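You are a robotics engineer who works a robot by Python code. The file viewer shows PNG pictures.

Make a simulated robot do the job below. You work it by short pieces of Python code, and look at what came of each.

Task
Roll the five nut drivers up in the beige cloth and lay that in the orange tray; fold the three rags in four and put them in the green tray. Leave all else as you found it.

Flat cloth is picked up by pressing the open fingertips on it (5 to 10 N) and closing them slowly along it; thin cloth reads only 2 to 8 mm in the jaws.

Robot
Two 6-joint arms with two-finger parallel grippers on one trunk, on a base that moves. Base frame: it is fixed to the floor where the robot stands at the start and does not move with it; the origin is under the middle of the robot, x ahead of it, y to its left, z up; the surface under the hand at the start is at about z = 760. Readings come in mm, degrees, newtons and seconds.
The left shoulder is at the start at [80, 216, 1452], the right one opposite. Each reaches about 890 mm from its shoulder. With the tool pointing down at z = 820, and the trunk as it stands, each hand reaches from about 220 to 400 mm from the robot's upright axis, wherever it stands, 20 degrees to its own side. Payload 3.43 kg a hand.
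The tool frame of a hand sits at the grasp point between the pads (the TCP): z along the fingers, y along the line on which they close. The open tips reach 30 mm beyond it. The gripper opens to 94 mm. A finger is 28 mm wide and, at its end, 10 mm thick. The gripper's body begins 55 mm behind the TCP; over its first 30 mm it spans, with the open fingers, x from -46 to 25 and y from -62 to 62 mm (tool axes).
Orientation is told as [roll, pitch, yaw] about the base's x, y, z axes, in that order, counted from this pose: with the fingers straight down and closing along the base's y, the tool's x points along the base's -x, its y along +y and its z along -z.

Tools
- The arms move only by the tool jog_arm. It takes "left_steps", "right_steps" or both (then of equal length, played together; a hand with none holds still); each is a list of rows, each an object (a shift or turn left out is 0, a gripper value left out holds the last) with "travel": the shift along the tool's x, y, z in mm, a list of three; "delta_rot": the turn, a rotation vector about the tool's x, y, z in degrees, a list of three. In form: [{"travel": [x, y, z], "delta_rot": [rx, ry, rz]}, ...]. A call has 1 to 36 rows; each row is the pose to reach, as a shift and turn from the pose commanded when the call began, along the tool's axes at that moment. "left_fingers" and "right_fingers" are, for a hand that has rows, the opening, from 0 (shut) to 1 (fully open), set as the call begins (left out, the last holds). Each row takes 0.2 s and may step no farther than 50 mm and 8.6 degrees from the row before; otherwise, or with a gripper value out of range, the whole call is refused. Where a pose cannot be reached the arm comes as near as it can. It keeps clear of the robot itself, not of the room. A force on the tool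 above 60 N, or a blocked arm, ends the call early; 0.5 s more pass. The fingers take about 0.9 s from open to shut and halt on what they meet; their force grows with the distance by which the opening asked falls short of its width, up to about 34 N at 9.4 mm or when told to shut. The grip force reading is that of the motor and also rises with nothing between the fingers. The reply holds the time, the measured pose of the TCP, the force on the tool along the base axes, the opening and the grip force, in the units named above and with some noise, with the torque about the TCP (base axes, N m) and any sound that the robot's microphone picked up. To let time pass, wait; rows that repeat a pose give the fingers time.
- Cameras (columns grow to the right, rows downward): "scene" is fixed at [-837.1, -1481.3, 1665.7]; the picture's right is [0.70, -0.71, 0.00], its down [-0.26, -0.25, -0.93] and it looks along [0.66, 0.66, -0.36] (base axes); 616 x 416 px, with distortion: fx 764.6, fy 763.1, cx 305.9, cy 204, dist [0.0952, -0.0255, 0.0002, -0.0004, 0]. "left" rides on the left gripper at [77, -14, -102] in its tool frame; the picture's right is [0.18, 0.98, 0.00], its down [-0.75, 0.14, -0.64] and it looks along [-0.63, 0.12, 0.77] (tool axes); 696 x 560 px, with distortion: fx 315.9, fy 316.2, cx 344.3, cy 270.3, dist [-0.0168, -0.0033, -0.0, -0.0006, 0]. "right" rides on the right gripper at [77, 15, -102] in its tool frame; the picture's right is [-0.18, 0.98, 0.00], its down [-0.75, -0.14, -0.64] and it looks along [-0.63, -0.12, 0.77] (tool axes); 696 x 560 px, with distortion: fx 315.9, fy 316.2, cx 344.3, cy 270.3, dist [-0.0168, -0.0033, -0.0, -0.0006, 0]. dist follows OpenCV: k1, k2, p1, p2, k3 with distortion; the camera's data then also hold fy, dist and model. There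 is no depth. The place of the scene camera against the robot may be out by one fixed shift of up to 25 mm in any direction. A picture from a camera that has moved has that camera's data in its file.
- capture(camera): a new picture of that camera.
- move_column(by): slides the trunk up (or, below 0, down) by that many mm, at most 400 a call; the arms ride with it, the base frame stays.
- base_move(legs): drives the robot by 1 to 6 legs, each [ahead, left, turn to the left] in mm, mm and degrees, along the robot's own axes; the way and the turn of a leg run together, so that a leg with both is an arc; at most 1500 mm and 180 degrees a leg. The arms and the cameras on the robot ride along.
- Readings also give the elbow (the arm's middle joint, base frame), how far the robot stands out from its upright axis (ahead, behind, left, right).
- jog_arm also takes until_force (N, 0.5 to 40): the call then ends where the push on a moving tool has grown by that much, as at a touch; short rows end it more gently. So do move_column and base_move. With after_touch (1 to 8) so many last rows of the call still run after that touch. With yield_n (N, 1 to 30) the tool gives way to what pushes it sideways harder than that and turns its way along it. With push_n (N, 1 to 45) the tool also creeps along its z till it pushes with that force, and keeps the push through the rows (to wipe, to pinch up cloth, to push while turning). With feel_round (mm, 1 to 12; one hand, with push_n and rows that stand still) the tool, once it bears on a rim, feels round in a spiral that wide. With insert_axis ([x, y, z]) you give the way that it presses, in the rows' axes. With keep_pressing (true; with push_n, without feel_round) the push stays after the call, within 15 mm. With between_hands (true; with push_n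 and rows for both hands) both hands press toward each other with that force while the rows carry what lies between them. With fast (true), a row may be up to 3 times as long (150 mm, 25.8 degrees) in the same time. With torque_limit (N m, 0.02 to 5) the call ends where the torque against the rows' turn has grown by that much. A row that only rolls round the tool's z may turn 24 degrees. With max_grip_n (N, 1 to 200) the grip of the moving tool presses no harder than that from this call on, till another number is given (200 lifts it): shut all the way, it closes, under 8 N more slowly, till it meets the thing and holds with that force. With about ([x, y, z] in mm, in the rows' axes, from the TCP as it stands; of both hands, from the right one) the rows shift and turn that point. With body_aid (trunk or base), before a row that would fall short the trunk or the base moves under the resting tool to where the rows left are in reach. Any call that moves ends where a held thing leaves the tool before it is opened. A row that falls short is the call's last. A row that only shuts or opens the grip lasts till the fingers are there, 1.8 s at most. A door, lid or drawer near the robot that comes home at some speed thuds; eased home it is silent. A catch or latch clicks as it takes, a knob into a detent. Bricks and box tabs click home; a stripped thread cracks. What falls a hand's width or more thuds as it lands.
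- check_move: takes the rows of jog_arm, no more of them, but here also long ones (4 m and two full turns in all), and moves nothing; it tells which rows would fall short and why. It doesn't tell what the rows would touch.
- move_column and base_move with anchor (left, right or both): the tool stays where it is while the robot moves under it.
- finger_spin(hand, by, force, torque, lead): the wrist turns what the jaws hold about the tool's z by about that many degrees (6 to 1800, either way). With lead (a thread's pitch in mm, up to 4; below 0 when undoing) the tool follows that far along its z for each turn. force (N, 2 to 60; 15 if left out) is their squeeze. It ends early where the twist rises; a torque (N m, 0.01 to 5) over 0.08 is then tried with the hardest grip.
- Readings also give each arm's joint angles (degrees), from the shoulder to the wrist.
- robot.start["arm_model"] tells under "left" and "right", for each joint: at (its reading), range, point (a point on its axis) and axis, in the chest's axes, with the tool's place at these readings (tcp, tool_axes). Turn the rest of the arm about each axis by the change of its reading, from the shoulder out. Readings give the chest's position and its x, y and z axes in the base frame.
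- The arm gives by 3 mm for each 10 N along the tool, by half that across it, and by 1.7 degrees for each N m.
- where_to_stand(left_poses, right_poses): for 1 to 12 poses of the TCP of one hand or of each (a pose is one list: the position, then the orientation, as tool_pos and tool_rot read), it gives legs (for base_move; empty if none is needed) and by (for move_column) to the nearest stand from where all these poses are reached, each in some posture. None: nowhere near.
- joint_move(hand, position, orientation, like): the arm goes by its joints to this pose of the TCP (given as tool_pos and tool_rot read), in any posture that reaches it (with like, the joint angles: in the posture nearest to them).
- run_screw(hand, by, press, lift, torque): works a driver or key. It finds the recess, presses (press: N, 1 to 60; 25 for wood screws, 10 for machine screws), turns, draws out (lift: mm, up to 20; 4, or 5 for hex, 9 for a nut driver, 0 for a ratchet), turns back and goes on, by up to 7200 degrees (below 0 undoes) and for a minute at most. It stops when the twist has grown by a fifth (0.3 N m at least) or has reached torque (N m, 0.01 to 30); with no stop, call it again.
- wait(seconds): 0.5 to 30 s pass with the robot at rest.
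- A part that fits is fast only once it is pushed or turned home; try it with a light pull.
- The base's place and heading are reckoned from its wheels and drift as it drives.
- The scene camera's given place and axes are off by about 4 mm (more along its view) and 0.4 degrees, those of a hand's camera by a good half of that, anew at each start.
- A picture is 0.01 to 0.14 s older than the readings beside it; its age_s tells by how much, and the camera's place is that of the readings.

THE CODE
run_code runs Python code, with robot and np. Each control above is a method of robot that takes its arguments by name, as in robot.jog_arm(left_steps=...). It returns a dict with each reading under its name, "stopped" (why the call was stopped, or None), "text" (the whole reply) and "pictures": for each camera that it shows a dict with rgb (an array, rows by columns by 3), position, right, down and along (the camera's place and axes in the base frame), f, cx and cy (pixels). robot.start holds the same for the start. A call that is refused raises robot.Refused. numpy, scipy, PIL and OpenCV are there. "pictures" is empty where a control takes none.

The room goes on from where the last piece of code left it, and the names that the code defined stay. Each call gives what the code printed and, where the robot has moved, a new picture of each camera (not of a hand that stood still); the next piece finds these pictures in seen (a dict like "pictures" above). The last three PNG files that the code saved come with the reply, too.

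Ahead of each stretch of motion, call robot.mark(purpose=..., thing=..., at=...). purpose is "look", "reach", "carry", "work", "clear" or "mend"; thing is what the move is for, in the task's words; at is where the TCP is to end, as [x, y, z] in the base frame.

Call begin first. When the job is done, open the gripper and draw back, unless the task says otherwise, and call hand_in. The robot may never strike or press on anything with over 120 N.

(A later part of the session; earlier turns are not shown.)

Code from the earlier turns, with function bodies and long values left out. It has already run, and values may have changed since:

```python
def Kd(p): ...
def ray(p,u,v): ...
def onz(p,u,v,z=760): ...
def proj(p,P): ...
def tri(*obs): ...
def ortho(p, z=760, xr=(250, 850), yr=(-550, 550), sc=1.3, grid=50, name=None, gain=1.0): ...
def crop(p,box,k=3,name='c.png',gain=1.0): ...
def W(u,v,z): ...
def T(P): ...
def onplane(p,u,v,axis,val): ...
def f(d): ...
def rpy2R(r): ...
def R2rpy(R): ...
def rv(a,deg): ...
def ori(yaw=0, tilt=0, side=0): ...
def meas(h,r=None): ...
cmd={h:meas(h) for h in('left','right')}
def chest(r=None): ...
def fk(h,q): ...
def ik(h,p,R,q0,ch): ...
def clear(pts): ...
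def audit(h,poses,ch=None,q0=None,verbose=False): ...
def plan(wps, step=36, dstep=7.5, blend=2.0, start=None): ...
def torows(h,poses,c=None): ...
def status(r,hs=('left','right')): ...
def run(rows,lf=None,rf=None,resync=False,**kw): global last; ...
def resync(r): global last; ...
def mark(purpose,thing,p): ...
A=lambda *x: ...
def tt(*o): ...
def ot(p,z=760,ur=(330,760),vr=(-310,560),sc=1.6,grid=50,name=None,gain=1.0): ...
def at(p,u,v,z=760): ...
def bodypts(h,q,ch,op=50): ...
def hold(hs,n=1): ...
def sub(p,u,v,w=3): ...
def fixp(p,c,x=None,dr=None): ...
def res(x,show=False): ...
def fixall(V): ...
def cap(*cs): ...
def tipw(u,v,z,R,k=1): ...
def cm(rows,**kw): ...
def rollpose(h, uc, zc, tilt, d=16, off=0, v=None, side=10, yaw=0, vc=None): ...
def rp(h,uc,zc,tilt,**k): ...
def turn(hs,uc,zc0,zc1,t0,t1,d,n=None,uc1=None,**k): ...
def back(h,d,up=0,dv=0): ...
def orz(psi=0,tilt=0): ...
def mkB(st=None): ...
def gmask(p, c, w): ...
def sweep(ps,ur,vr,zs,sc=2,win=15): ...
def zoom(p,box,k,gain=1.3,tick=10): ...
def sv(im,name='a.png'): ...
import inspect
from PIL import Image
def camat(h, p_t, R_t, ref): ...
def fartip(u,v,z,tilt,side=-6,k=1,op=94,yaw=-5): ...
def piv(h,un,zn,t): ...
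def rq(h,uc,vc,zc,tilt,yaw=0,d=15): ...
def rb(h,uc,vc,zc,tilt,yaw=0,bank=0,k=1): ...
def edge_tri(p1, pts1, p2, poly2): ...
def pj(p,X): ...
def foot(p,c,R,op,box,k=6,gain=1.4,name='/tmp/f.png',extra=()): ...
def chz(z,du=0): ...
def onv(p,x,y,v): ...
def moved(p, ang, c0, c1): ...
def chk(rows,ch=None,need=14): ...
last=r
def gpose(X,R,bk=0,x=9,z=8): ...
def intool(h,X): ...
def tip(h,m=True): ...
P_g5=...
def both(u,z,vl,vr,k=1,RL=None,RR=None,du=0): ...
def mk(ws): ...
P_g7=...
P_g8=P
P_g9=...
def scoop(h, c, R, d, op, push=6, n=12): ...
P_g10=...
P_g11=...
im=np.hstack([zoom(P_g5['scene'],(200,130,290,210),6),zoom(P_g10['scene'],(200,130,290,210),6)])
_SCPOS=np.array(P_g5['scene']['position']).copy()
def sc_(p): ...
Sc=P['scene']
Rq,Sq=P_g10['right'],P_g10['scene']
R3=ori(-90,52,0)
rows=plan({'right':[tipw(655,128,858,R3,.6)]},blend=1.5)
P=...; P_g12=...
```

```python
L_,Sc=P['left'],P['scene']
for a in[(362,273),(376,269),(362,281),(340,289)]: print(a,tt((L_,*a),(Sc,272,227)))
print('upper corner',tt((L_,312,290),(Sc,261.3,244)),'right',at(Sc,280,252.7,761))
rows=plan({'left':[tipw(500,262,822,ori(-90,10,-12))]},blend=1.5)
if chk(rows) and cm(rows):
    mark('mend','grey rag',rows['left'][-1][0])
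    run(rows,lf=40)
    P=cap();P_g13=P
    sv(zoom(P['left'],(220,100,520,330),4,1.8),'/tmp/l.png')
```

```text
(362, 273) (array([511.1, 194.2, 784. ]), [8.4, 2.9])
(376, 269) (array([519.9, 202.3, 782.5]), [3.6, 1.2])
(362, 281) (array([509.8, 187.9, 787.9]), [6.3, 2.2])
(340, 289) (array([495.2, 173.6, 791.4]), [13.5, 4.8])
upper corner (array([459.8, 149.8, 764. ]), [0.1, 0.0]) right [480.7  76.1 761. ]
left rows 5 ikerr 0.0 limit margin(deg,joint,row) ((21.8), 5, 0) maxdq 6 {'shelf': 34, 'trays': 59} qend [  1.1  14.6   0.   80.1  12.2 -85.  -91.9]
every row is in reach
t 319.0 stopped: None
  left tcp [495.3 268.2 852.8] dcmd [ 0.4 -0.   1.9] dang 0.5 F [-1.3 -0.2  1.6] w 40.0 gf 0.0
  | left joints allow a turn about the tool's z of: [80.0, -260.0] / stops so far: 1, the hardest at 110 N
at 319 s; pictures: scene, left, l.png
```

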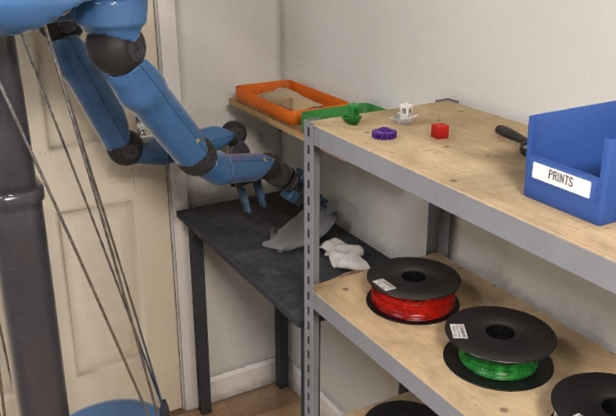

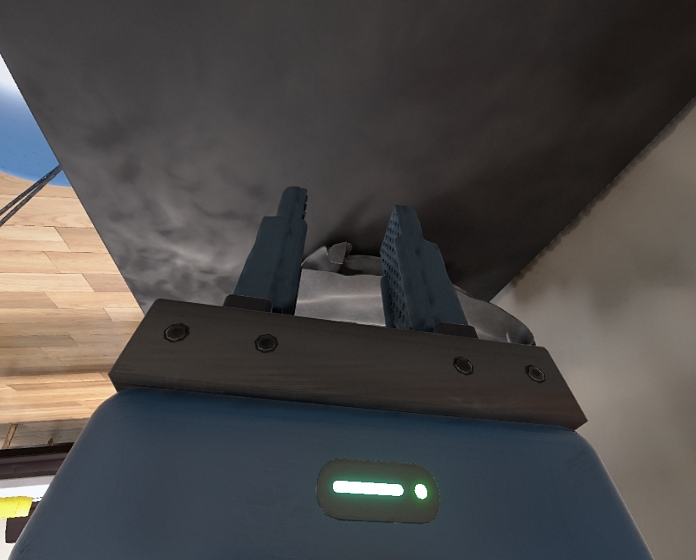

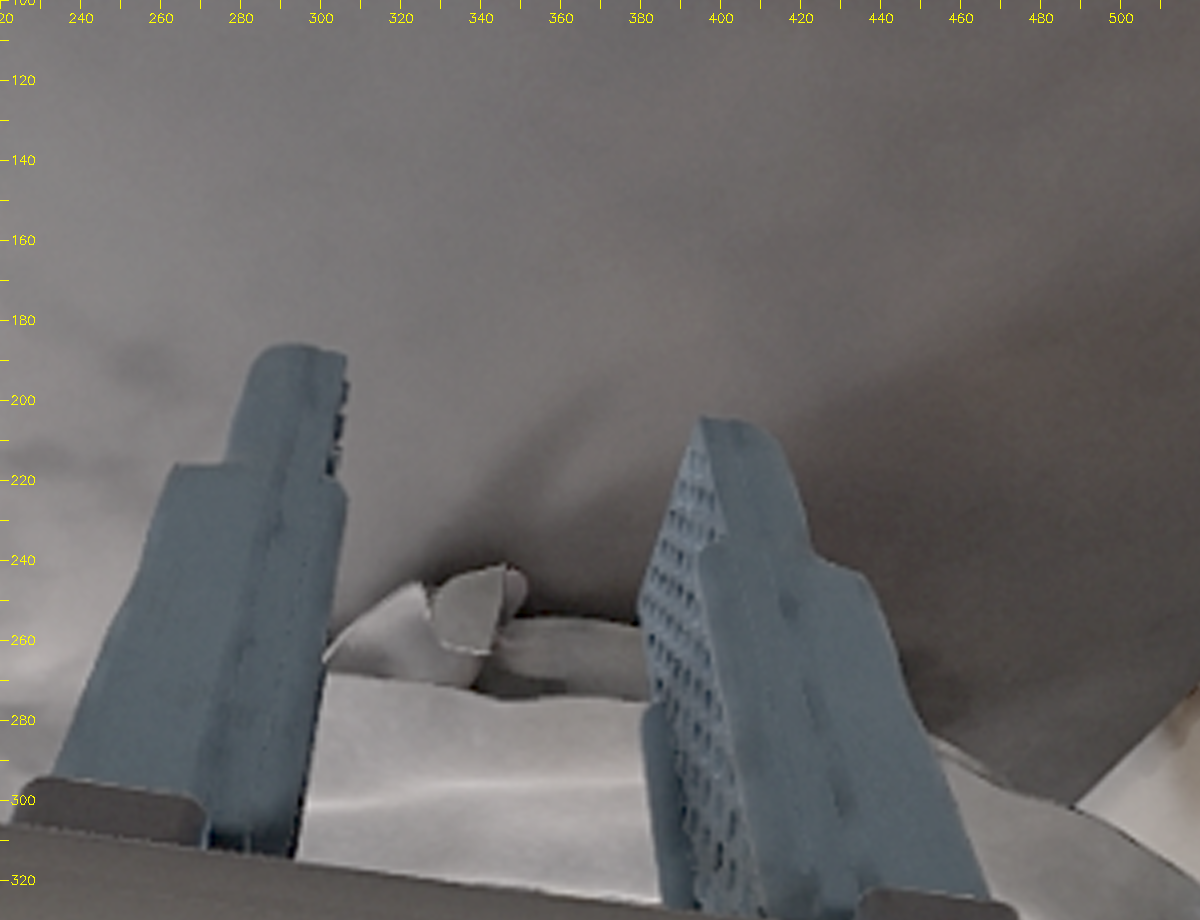

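```python
L2=P['left']
sv(np.vstack([zoom(L2,(295,230,385,285),12,2.0,5),zoom(P_g12['left'],(320,250,410,305),12,2.0,5)]),'/tmp/l.png')
print('tip',tt((L2,342,263),(P['scene'],272,227)))
print(tt((L2,324,245.5),(P_g12['left'],361,273)),tt((L2,346,241.5),(P_g12['left'],376,269)))
```

```text
tip (array([516.2, 189.6, 790.4]), [0.1, 0.0])
(array([502.7, 196.6, 779.9]), [0.2, 0.1]) (array([520.1, 196.6, 775. ]), [0.1, 0.1])
at 319 s; pictures: l.png
```

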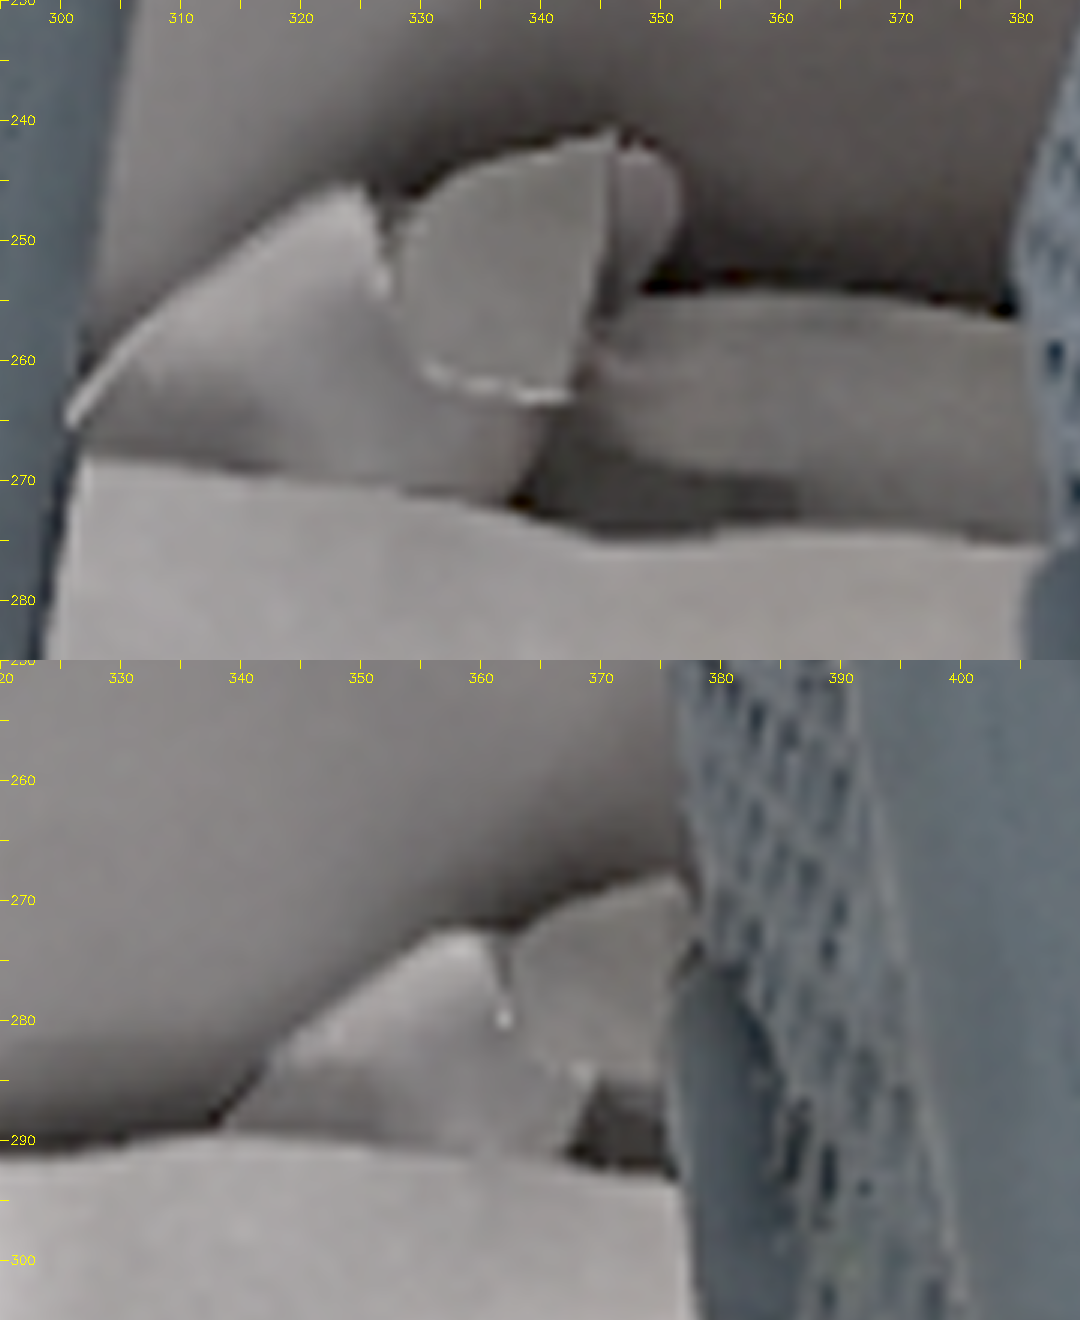

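```python
ims=[]
for p_,g in[(P['scene'],1.4),(P_g12['left'],1.8),(P['right'],1.5)]:
    ot(p_,765,(420,680),(20,260),2.2,20,'/tmp/o.png',g);ims.append(np.array(Image.open('/tmp/o.png').convert('RGB')))
sv(np.hstack(ims),'/tmp/o.png')
```

```text
at 319 s; pictures: o.png
```

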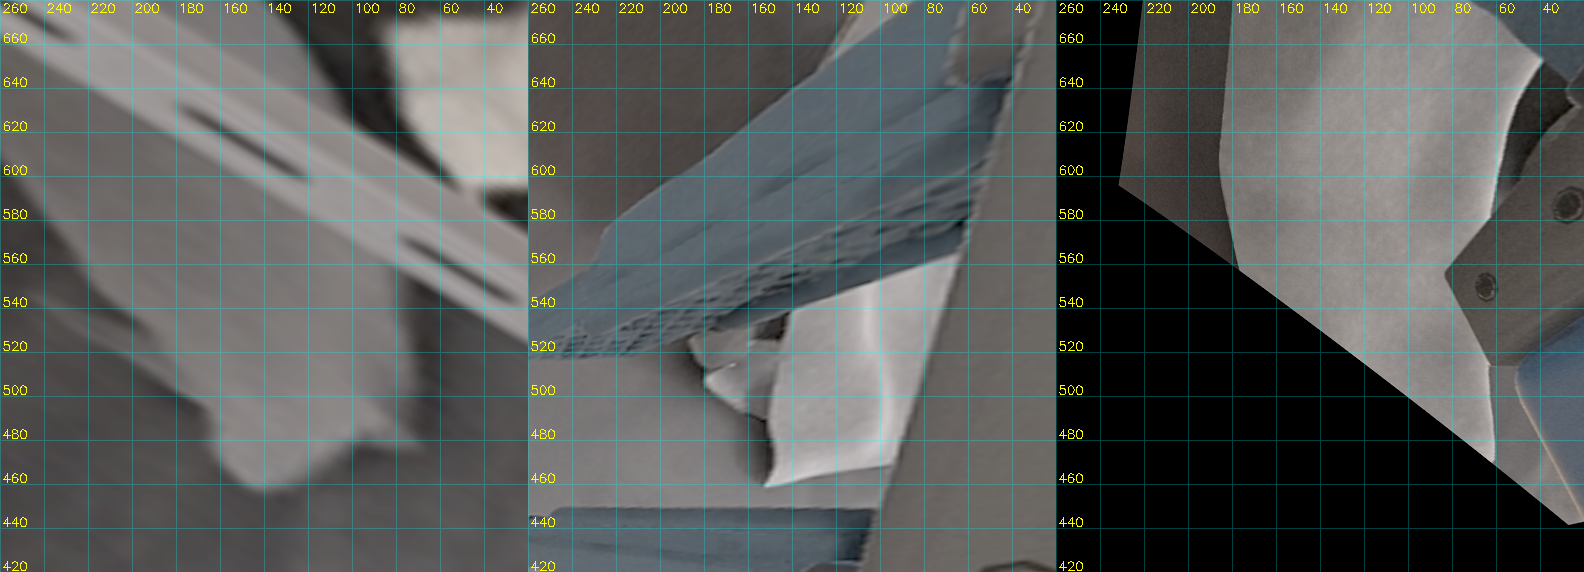

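```python
RK=ori(-176,50,0);tk=A(523,194,786)
pre=tk-45*RK[:,2]
rows=plan({'left':[tipw(470,250,826,ori(-120,30,-5)),tipw(465,205,826,ori(-170,48,0)),tipw(*pre,RK,.6)]},dstep=8,blend=1.5)
def armgap(rowsL,rowsR=None):
    qL=np.array(last['left_joint angles']);qR=np.array(last['right_joint angles']);ch=chest();g=1e9
    n=len(rowsL or rowsR)
    for i in range(n):
        if rowsL: qL,_=ik('left',*rowsL[i][:2],qL,ch)
        if rowsR: qR,_=ik('right',*rowsR[i][:2],qR,ch)
        a=bodypts('left',qL,ch);b=bodypts('right',qR,ch)
        g=min(g,(np.linalg.norm(a[:,None,:3]-b[None,:,:3],axis=2)-a[:,None,3]-b[None,:,3]).min())
    return round(g)
full={'left':rows['left']+[tipw(*tk,RK)[:2]]}
print('arm gap',armgap(full['left']))
if chk(full) and cm(full) and armgap(full['left'])>12:
    mark('mend','grey rag',tk-30*RK[:,2])
    run(rows,lf=26)
    P=cap();P_g14=P
    sv(zoom(P['left'],(220,100,480,320),4,1.8),'/tmp/l.png')
```

```text
arm gap 20
left rows 16 ikerr 0.0 limit margin(deg,joint,row) ((29.9), 6, 14) maxdq 12 {'shelf': 39, 'table': 43} qend [ -18.2    1.2    0.    76.9  -26.9  -32.5 -140.7]
every row is in reach
t 322.4 stopped: None
  left tcp [466.1 193.9 836. ] dcmd [ 0.5 -0.1  1.8] dang 0.2 F [-1.8  0.6  3.6] w 25.8 gf 0.0
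  | left joints allow a turn about the tool's z of: [30.0, -310.0] / stops so far: 1, the hardest at 110 N
at 322 s; pictures: scene, left, l.png
```

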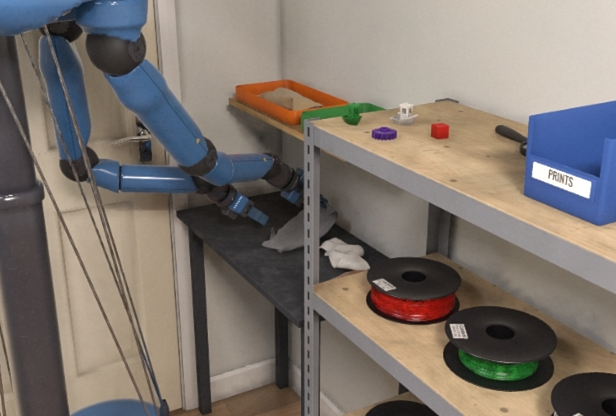

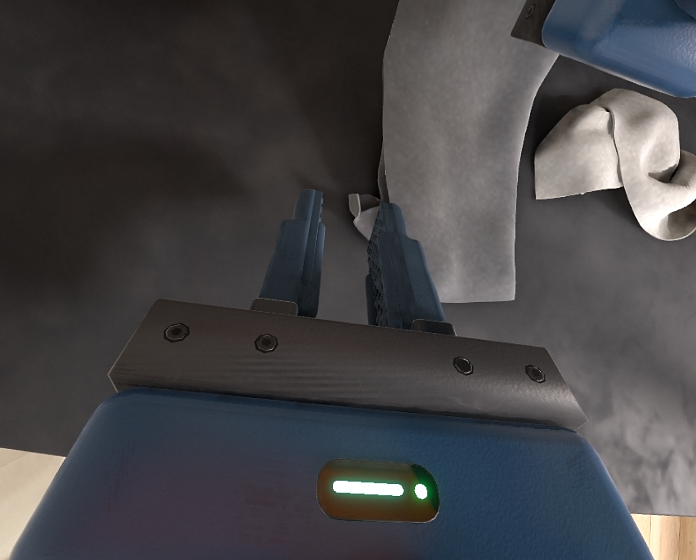

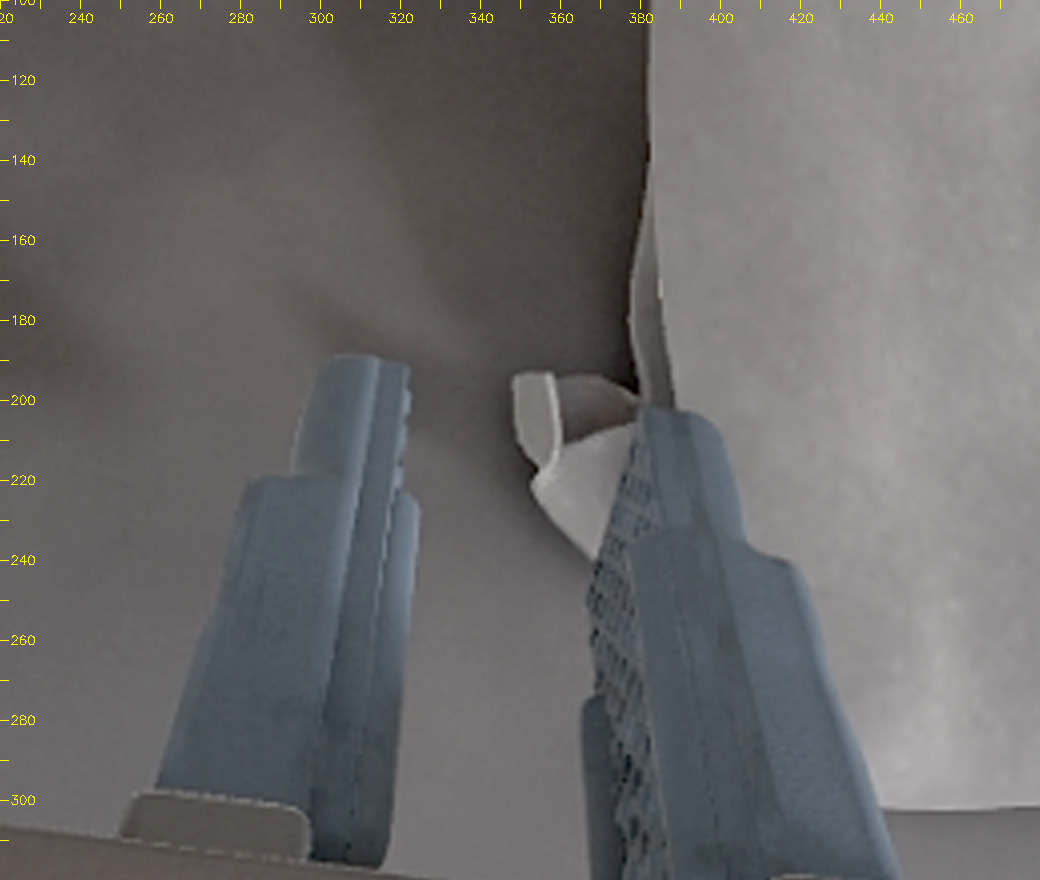

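```python
L3=P['left'];X,e=tt((L3,358,193.5),(L2,342,263));print(X,e,intool('left',X))
print('closed corner',tt((L3,514.5,300),(P['scene'],280,252.7)),[at(L3,*q,768) for q in[(514.5,300),(516,220),(522,150),(388,200),(383,130)]])
if abs(X[1]-191)<5:
    run({'left':[tipw(*(tk-d*RK[:,2]),RK)[:2] for d in(28,12,3,0)]},until_force=8)
    run(hold(['left'],4),lf=0,max_grip_n=20)
    P=cap('left');sv(zoom(P['left'],(220,100,480,320),4,1.8),'/tmp/l.png')
```

```text
[518.2 185.9 788. ] [1.9, 1.5] [-3.7  7.9 70.8]
closed corner (array([475.7,  61.7, 769.2]), [4.0, 1.0]) [array([478.6,  59.2, 768. ]), array([538. ,  62.2, 768. ]), array([596.4,  60.7, 768. ]), array([529.2, 161.2, 768. ]), array([579.9, 172.3, 768. ])]
at 322 s; pictures: none, as the robot has not moved
```

```python
tk=A(524,190.5,785)
run({'left':[tipw(*(tk-d*RK[:,2]),RK)[:2] for d in(28,12,3,0)]},until_force=8)
run(hold(['left'],4),lf=0,max_grip_n=20)
P=cap('left');sv(zoom(P['left'],(220,100,480,320),4,1.8),'/tmp/l.png')
```

```text
t 324.7 stopped: None
  left tcp [501.5 190.8 805.8] dcmd [0.5 0.3 1.5] dang 0.3 F [-1.  -0.2  3.3] w 25.8 gf 0.0
  | left joints allow a turn about the tool's z of: [30.0, -310.0] / stops so far: 1, the hardest at 110 N
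t 326.7 stopped: None
  left tcp [501.4 190.9 806. ] dcmd [0.4 0.4 1.7] dang 0.3 F [ 0.7 -0.   3.1] w 1.7 gf 21.1
  | left joints allow a turn about the tool's z of: [30.0, -310.0] / stops so far: 1, the hardest at 110 N
at 327 s; pictures: scene, left, l.png
```

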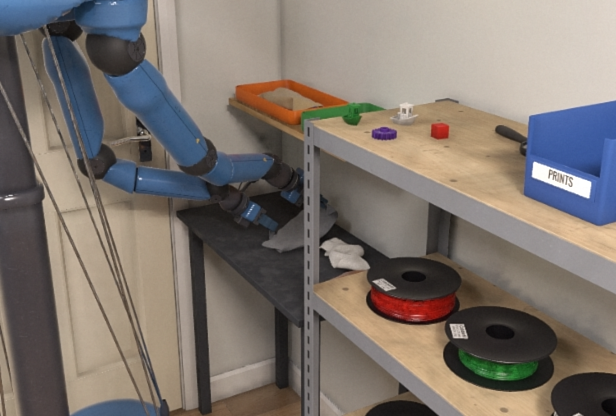

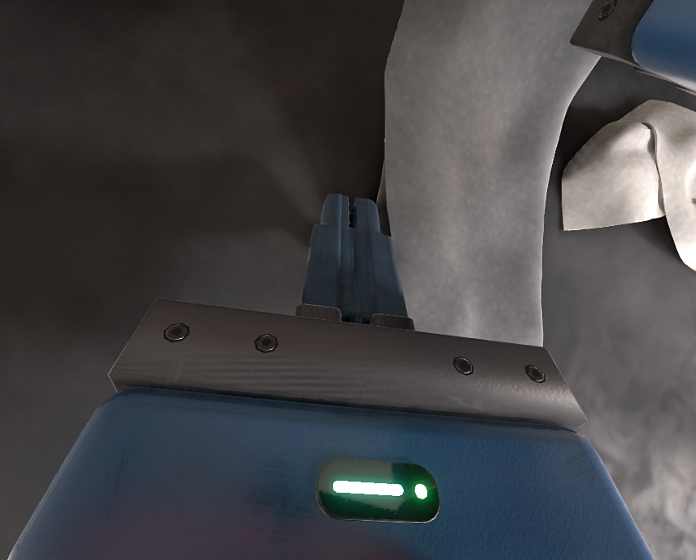

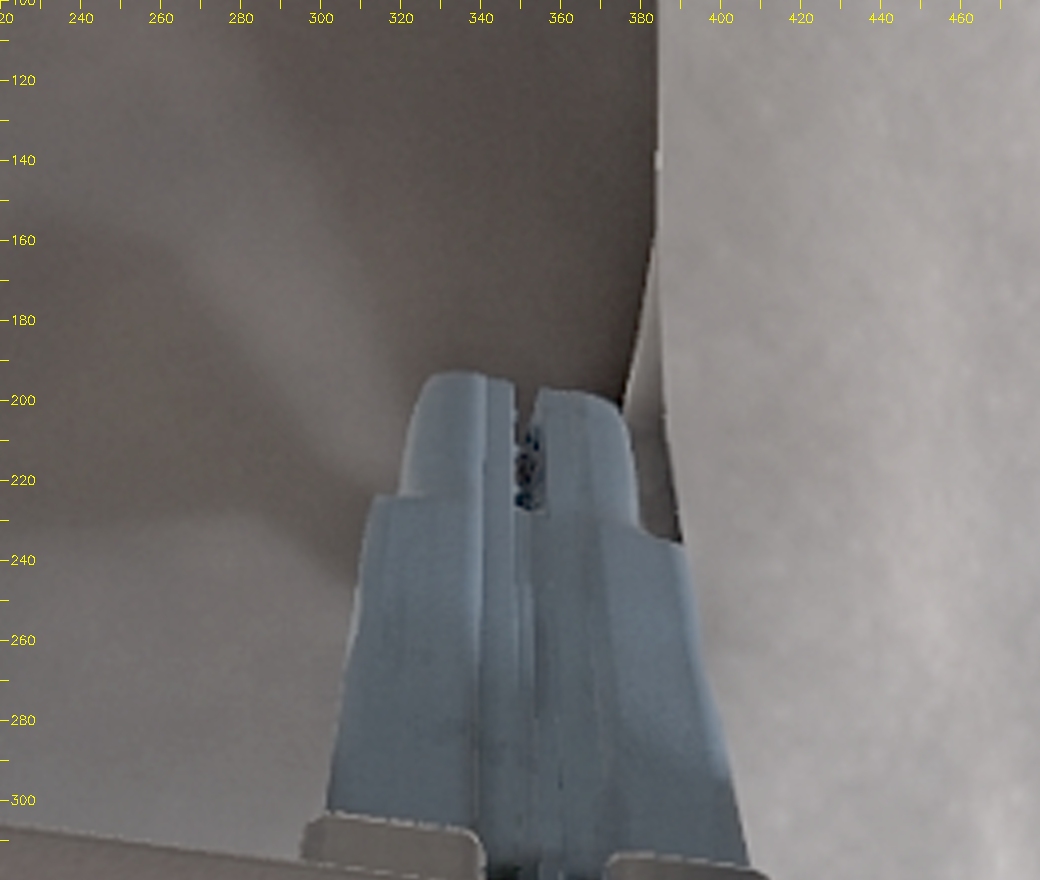

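```python
us=[510,490,475,465,458,452,447,442,437]
mark('mend','grey rag',A(437,186,790)-30*RK[:,2])
r=run({'left':[tipw(u,186,790,RK)[:2] for u in us]},until_force=5.5)
status(r)
P=cap();P_g15=P
crop(P['left'],(150,0,650,330),2.2,'/tmp/l.png',1.4);sv(zoom(P['scene'],(220,170,350,290),7,1.4),'/tmp/s.png')
```

```text
t 330.8 stopped: stopped in row 9 (left hand): the force on the tool changed by as much as was asked; the commanded pose now lies on the row's line, as far along as the tool got
  left tcp [426.5 186.4 811.5] dcmd [12.5  0.4  2.2] dang 0.8 F [2.  0.6 3.8] w 1.7 gf 20.9
  | left joints allow a turn about the tool's z of: [40.0, -300.0] / stops so far: 1, the hardest at 110 N / stopped in row 9 (left hand): the force on the tool changed by as much as was asked; the commanded pose now lies on the row's line, as far along as the tool got
t 330.8 stopped: stopped in row 9 (left hand): the force on the tool changed by as much as was asked; the commanded pose now lies on the row's line, as far along as the tool got
  left tcp [426.5 186.4 811.5] dcmd [0. 0. 0.] dang 0.0 F [2.  0.6 3.8] w 1.7 gf 20.9
  right tcp [627.3 129.  870. ] dcmd [-4.1  1.  -6.5] dang 0.8 F [-2.8 -1.   0.1] w 4.3 gf 34.4
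  | left joints allow a turn about the tool's z of: [40.0, -300.0] / stops so far: 1, the hardest at 110 N / stopped in row 9 (left hand): the force on the tool changed by as much as was asked; the commanded pose now lies on the row's line, as far along as the tool got
at 331 s; pictures: scene, right, left, l.png, s.png
```

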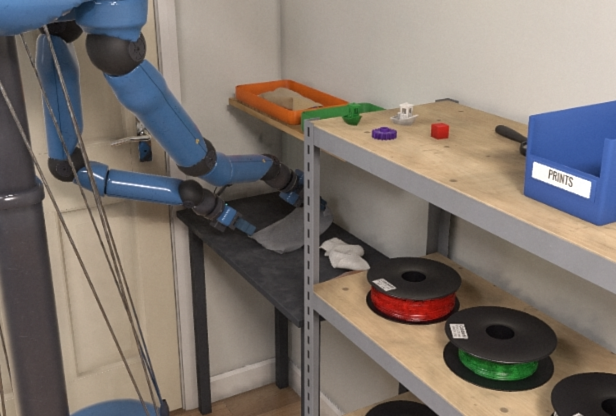

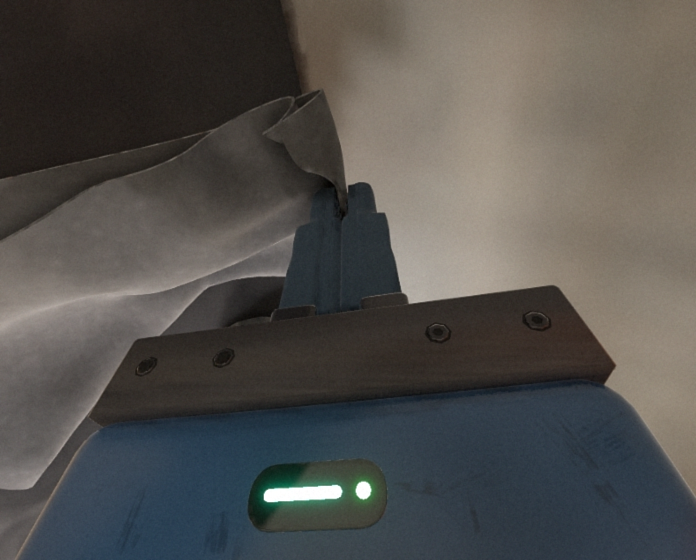

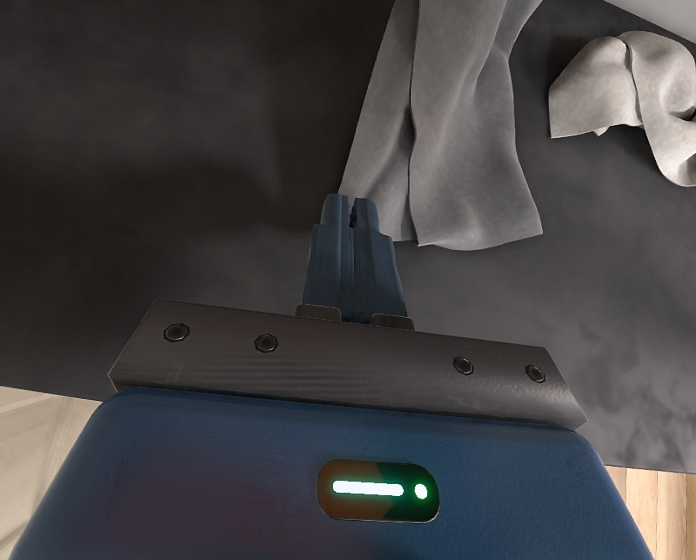

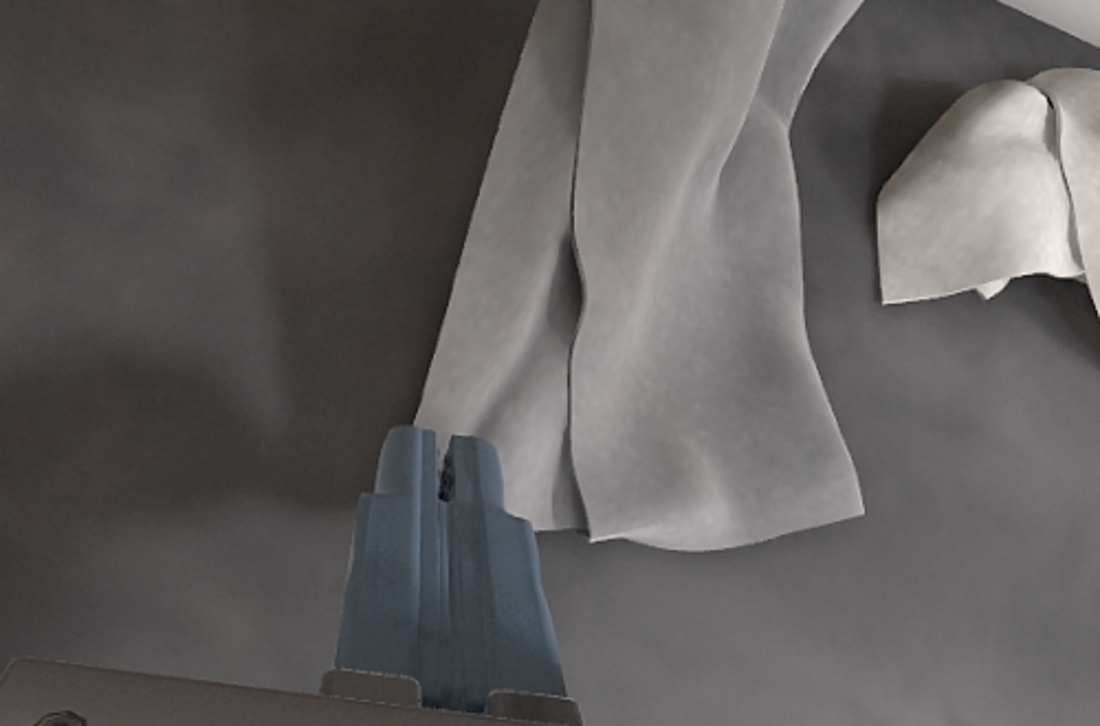

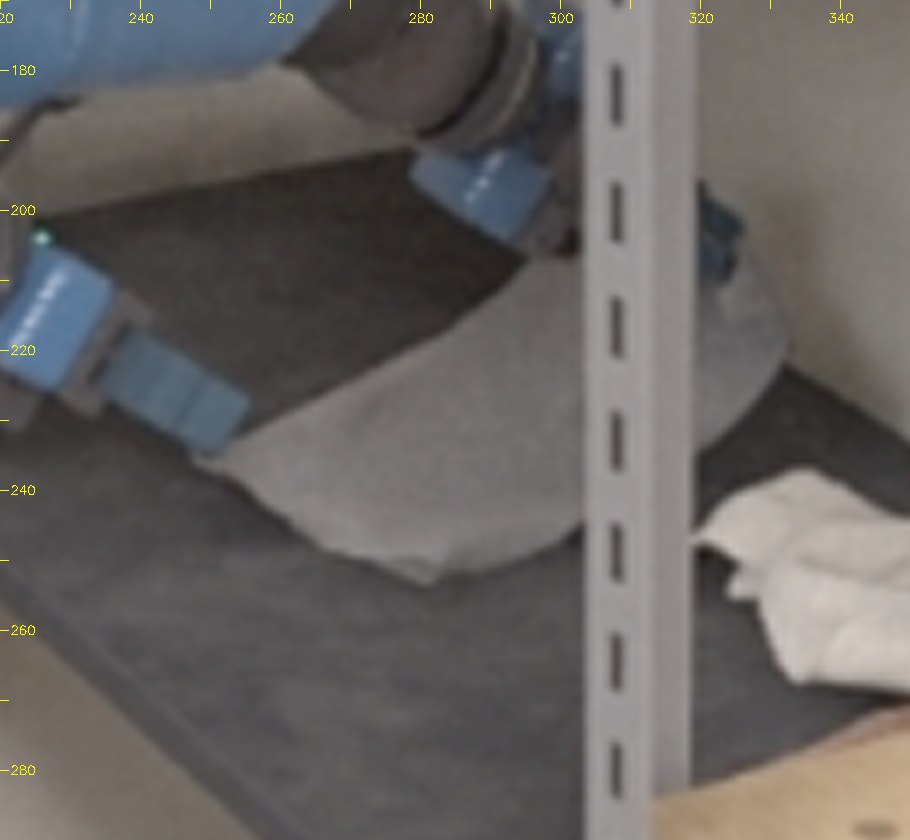

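```python
run({'left':[tipw(u,v,z,RK)[:2] for u,v,z in[(455,187,788),(462,188,783)]]})
run(hold(['left'],2),lf=20,max_grip_n=200)
rows=plan({'left':[tipw(440,188,805,RK,.5),tipw(432,172,815,ori(-172,45,0),.5)]},blend=1)
chk(rows);print(armgap(rows['left']))
run(rows)
P=cap();P_g16=P
crop(P['left'],(150,0,650,330),2.2,'/tmp/l.png',1.4);sv(zoom(P['scene'],(220,170,350,290),7,1.4),'/tmp/s.png');ot(P['left'],764,(420,680),(20,260),3,20,'/tmp/o.png',1.4)
```

```text
t 331.6 stopped: None
  left tcp [438.3 188.6 801.2] dcmd [-0.7  0.6 -1.1] dang 0.6 F [-0.6 -1.   4.2] w 1.7 gf 20.0
  | left joints allow a turn about the tool's z of: [40.0, -300.0] / stops so far: 1, the hardest at 110 N
t 332.6 stopped: None
  left tcp [438.1 188.3 800.8] dcmd [-0.9  0.3 -1.5] dang 0.6 F [-1.3 -0.   4. ] w 19.7 gf 0.1
  | left joints allow a turn about the tool's z of: [40.0, -300.0] / stops so far: 1, the hardest at 110 N
left rows 5 ikerr 0.0 limit margin(deg,joint,row) ((38.1), 6, 2) maxdq 5 {'table': 45} qend [ -27.4  -10.5    0.    97.   -26.2  -48.1 -133.5]
42
t 334.1 stopped: None
  left tcp [410.5 171.7 835.7] dcmd [-0.3 -0.3 -0.5] dang 1.0 F [-1.5  2.7  0.5] w 19.7 gf 0.1
  | left joints allow a turn about the tool's z of: [30.0, -300.0] / stops so far: 1, the hardest at 110 N
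at 334 s; pictures: scene, left, l.png, s.png, o.png
```

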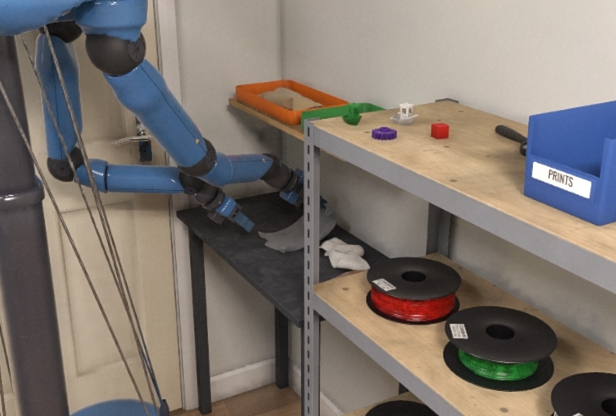

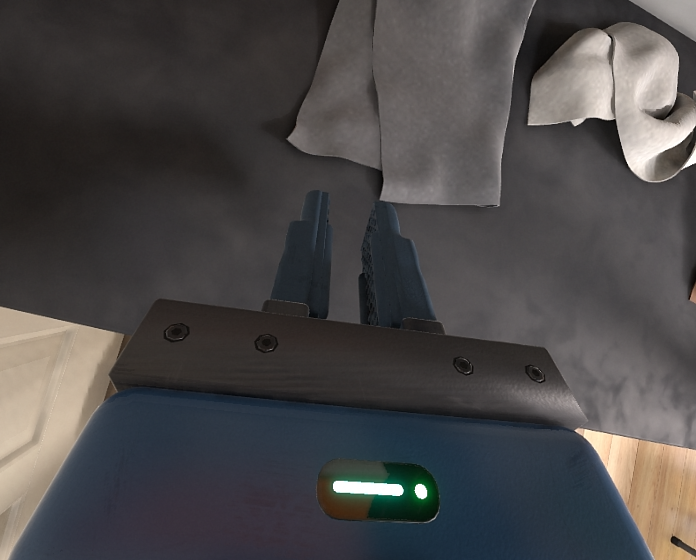

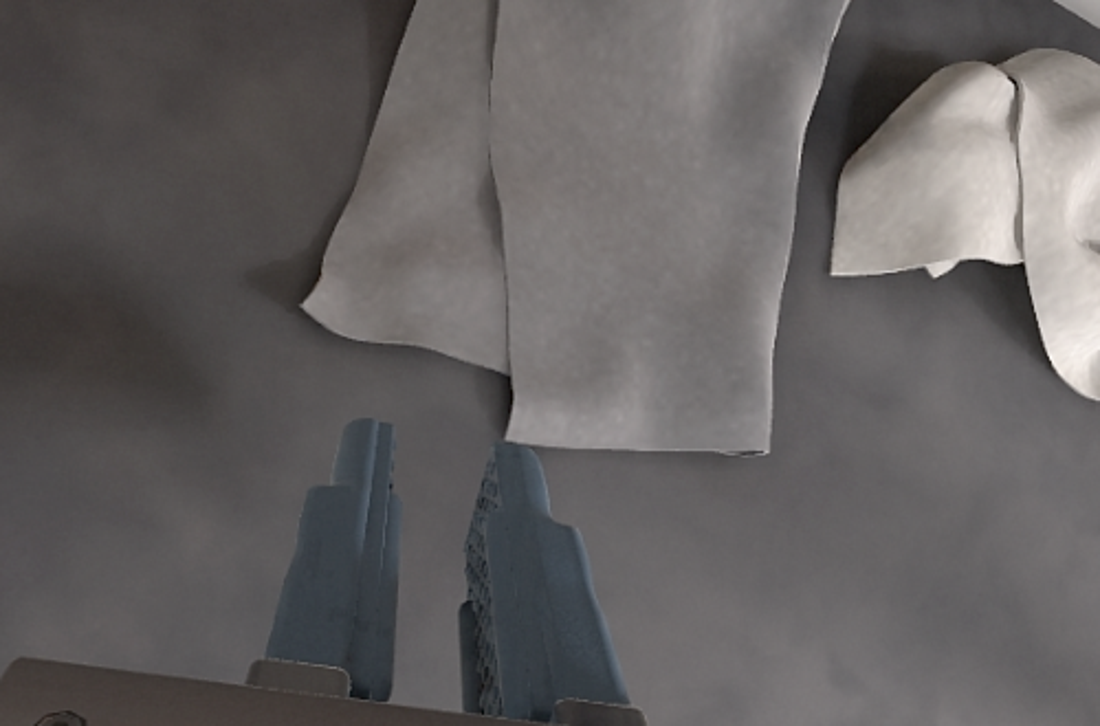

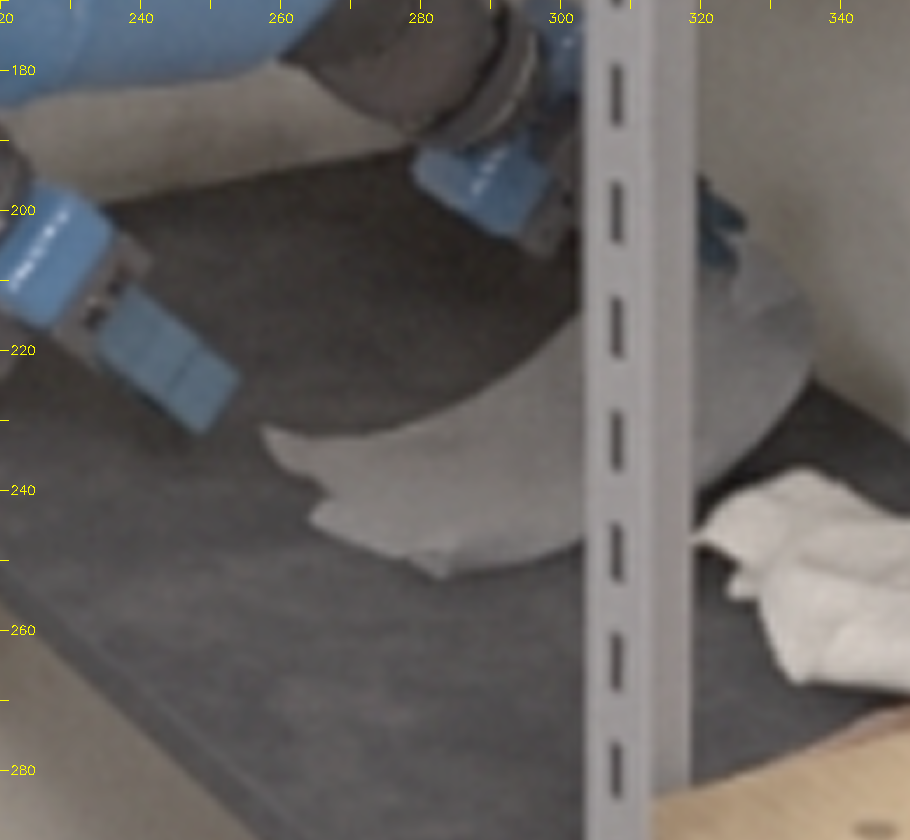

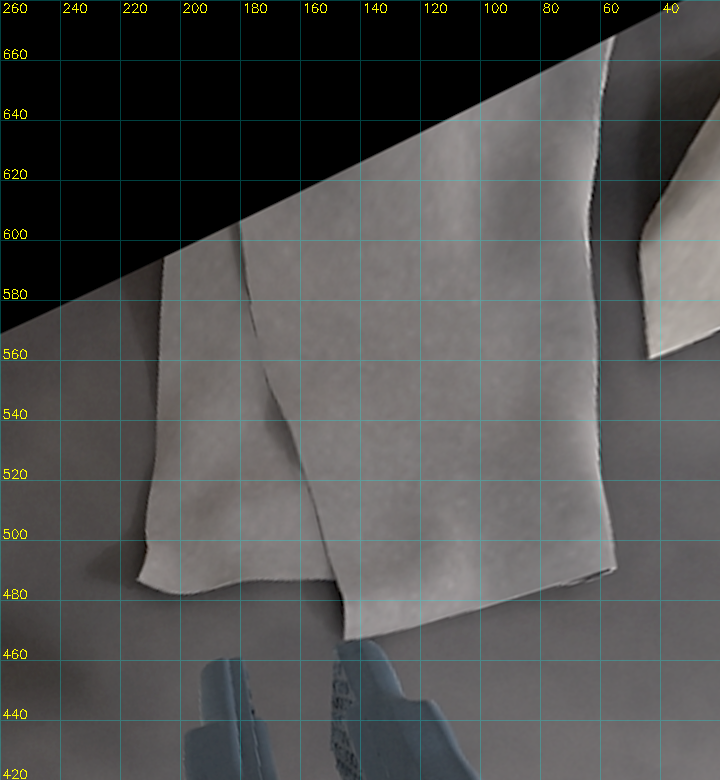

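```python
for yw,tl in[(-176,48),(-176,55),(-150,50),(-135,50)]:
    Rk=ori(yw,tl,0)
    print(yw,tl,armgap([tipw(497,133,z,Rk)[:2] for z in(790,772)]))
print(cmd['right'][0],meas('right')[0])
```

```text
-176 48 0
-176 55 17
-150 50 35
-135 50 38
[631.4 128.  876.5] [628.1 128.6 872. ]
at 334 s; pictures: none, as the robot has not moved
```

```python
Rk=ori(-178,56,0);low=-14*Rk[:,0]*np.sign(Rk[2,0]);print(low)
def kp(u,v,z,k=1): return tipw(*(A(u,v,z)-low),Rk,k)
a=plan({'left':[kp(478,136,790,.7),kp(487,131,774,.5)]},blend=1)
g=armgap(a['left']+[kp(488,131,762)[:2]]);print(g)
if chk(a) and g>12:
    mark('mend','grey rag',kp(506,196,762)[0])
    run(a,lf=0)
    run({'left':[kp(488,131,z)[:2] for z in(768,764.5,762.5,761.5)]},until_force=5)
    print('lowest point',tip('left')+low)
```

```text
[ -7.8  -0.5 -11.6]
16
left rows 5 ikerr 0.0 limit margin(deg,joint,row) ((40.4), 6, 0) maxdq 8 {'table': 34} qend [ -30.8    0.3    0.    74.   -50.9  -33.4 -113.6]
t 335.4 stopped: None
  left tcp [469.2 131.4 800.3] dcmd [-0.8 -0.1 -2.1] dang 0.9 F [-1.7  0.2  2.5] w 0.0 gf 26.4
  | left joints allow a turn about the tool's z of: [50.0, -280.0] / stops so far: 1, the hardest at 110 N
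t 336.9 stopped: stopped in row 4 (left hand): the force on the tool changed by as much as was asked; the commanded pose now lies on the row's line, as far along as the tool got
  left tcp [470.2 131.8 791.1] dcmd [-0.7  0.3  1.2] dang 0.9 F [-0.6  1.4  4.3] w 0.0 gf 26.3
  | left joints allow a turn about the tool's z of: [60.0, -280.0] / stops so far: 1, the hardest at 110 N / stopped in row 4 (left hand): the force on the tool changed by as much as was asked; the commanded pose now lies on the row's line, as far along as the tool got
lowest point [487.  131.4 762.4]
at 337 s; pictures: scene, left
```

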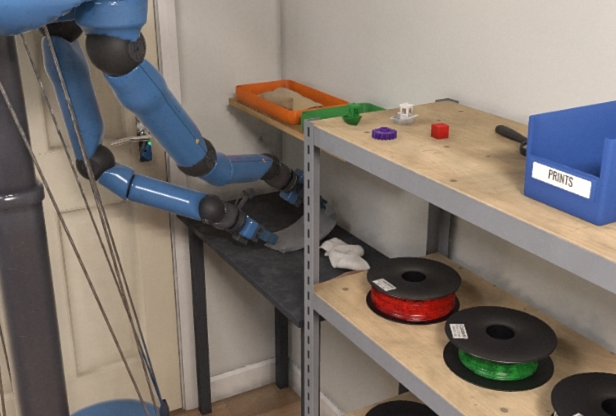

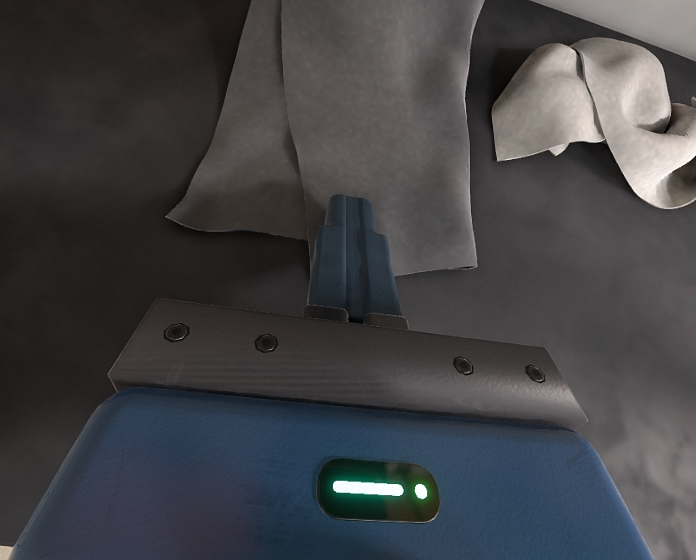

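```python
p0,R1=cmd['left'];ax=[round(float(x),3) for x in R1.T@A(0,0,-1)]
rows={'left':[(p0+A(17,63,0)*(i+1)/8,R1) for i in range(8)]}
try:
    run(rows,push_n=4,insert_axis=ax)
except robot.Refused as e:
    print('refused',e)
    run({'left':[(p+A(0,0,-1),R) for p,R in rows['left']]},until_force=12)
p0,R1=cmd['left']
run(plan({'left':[(p0+A(-5,0,20),R1,.5),(p0+A(-55,20,55),ori(-170,48,0))]},blend=1),lf=0)
P=cap();P_g17=P
crop(P['left'],(150,0,650,330),2.2,'/tmp/l.png',1.4);ot(P['left'],764,(420,680),(20,260),3,20,'/tmp/o.png',1.4)
```

```text
t 338.9 stopped: None
  left tcp [487.1 195.1 791.2] dcmd [-0.1  0.3  0.1] dang 0.1 F [-1.1  0.5  4.2] w 0.0 gf 26.6
  | left joints allow a turn about the tool's z of: [40.0, -300.0] / stops so far: 1, the hardest at 110 N
t 340.3 stopped: None
  left tcp [432.3 214.1 846. ] dcmd [ 0.2 -1.  -0.2] dang 0.3 F [1.  0.3 3.2] w 0.0 gf 26.6
  | left joints allow a turn about the tool's z of: [30.0, -310.0] / stops so far: 1, the hardest at 110 N
at 340 s; pictures: scene, left, l.png, o.png
```

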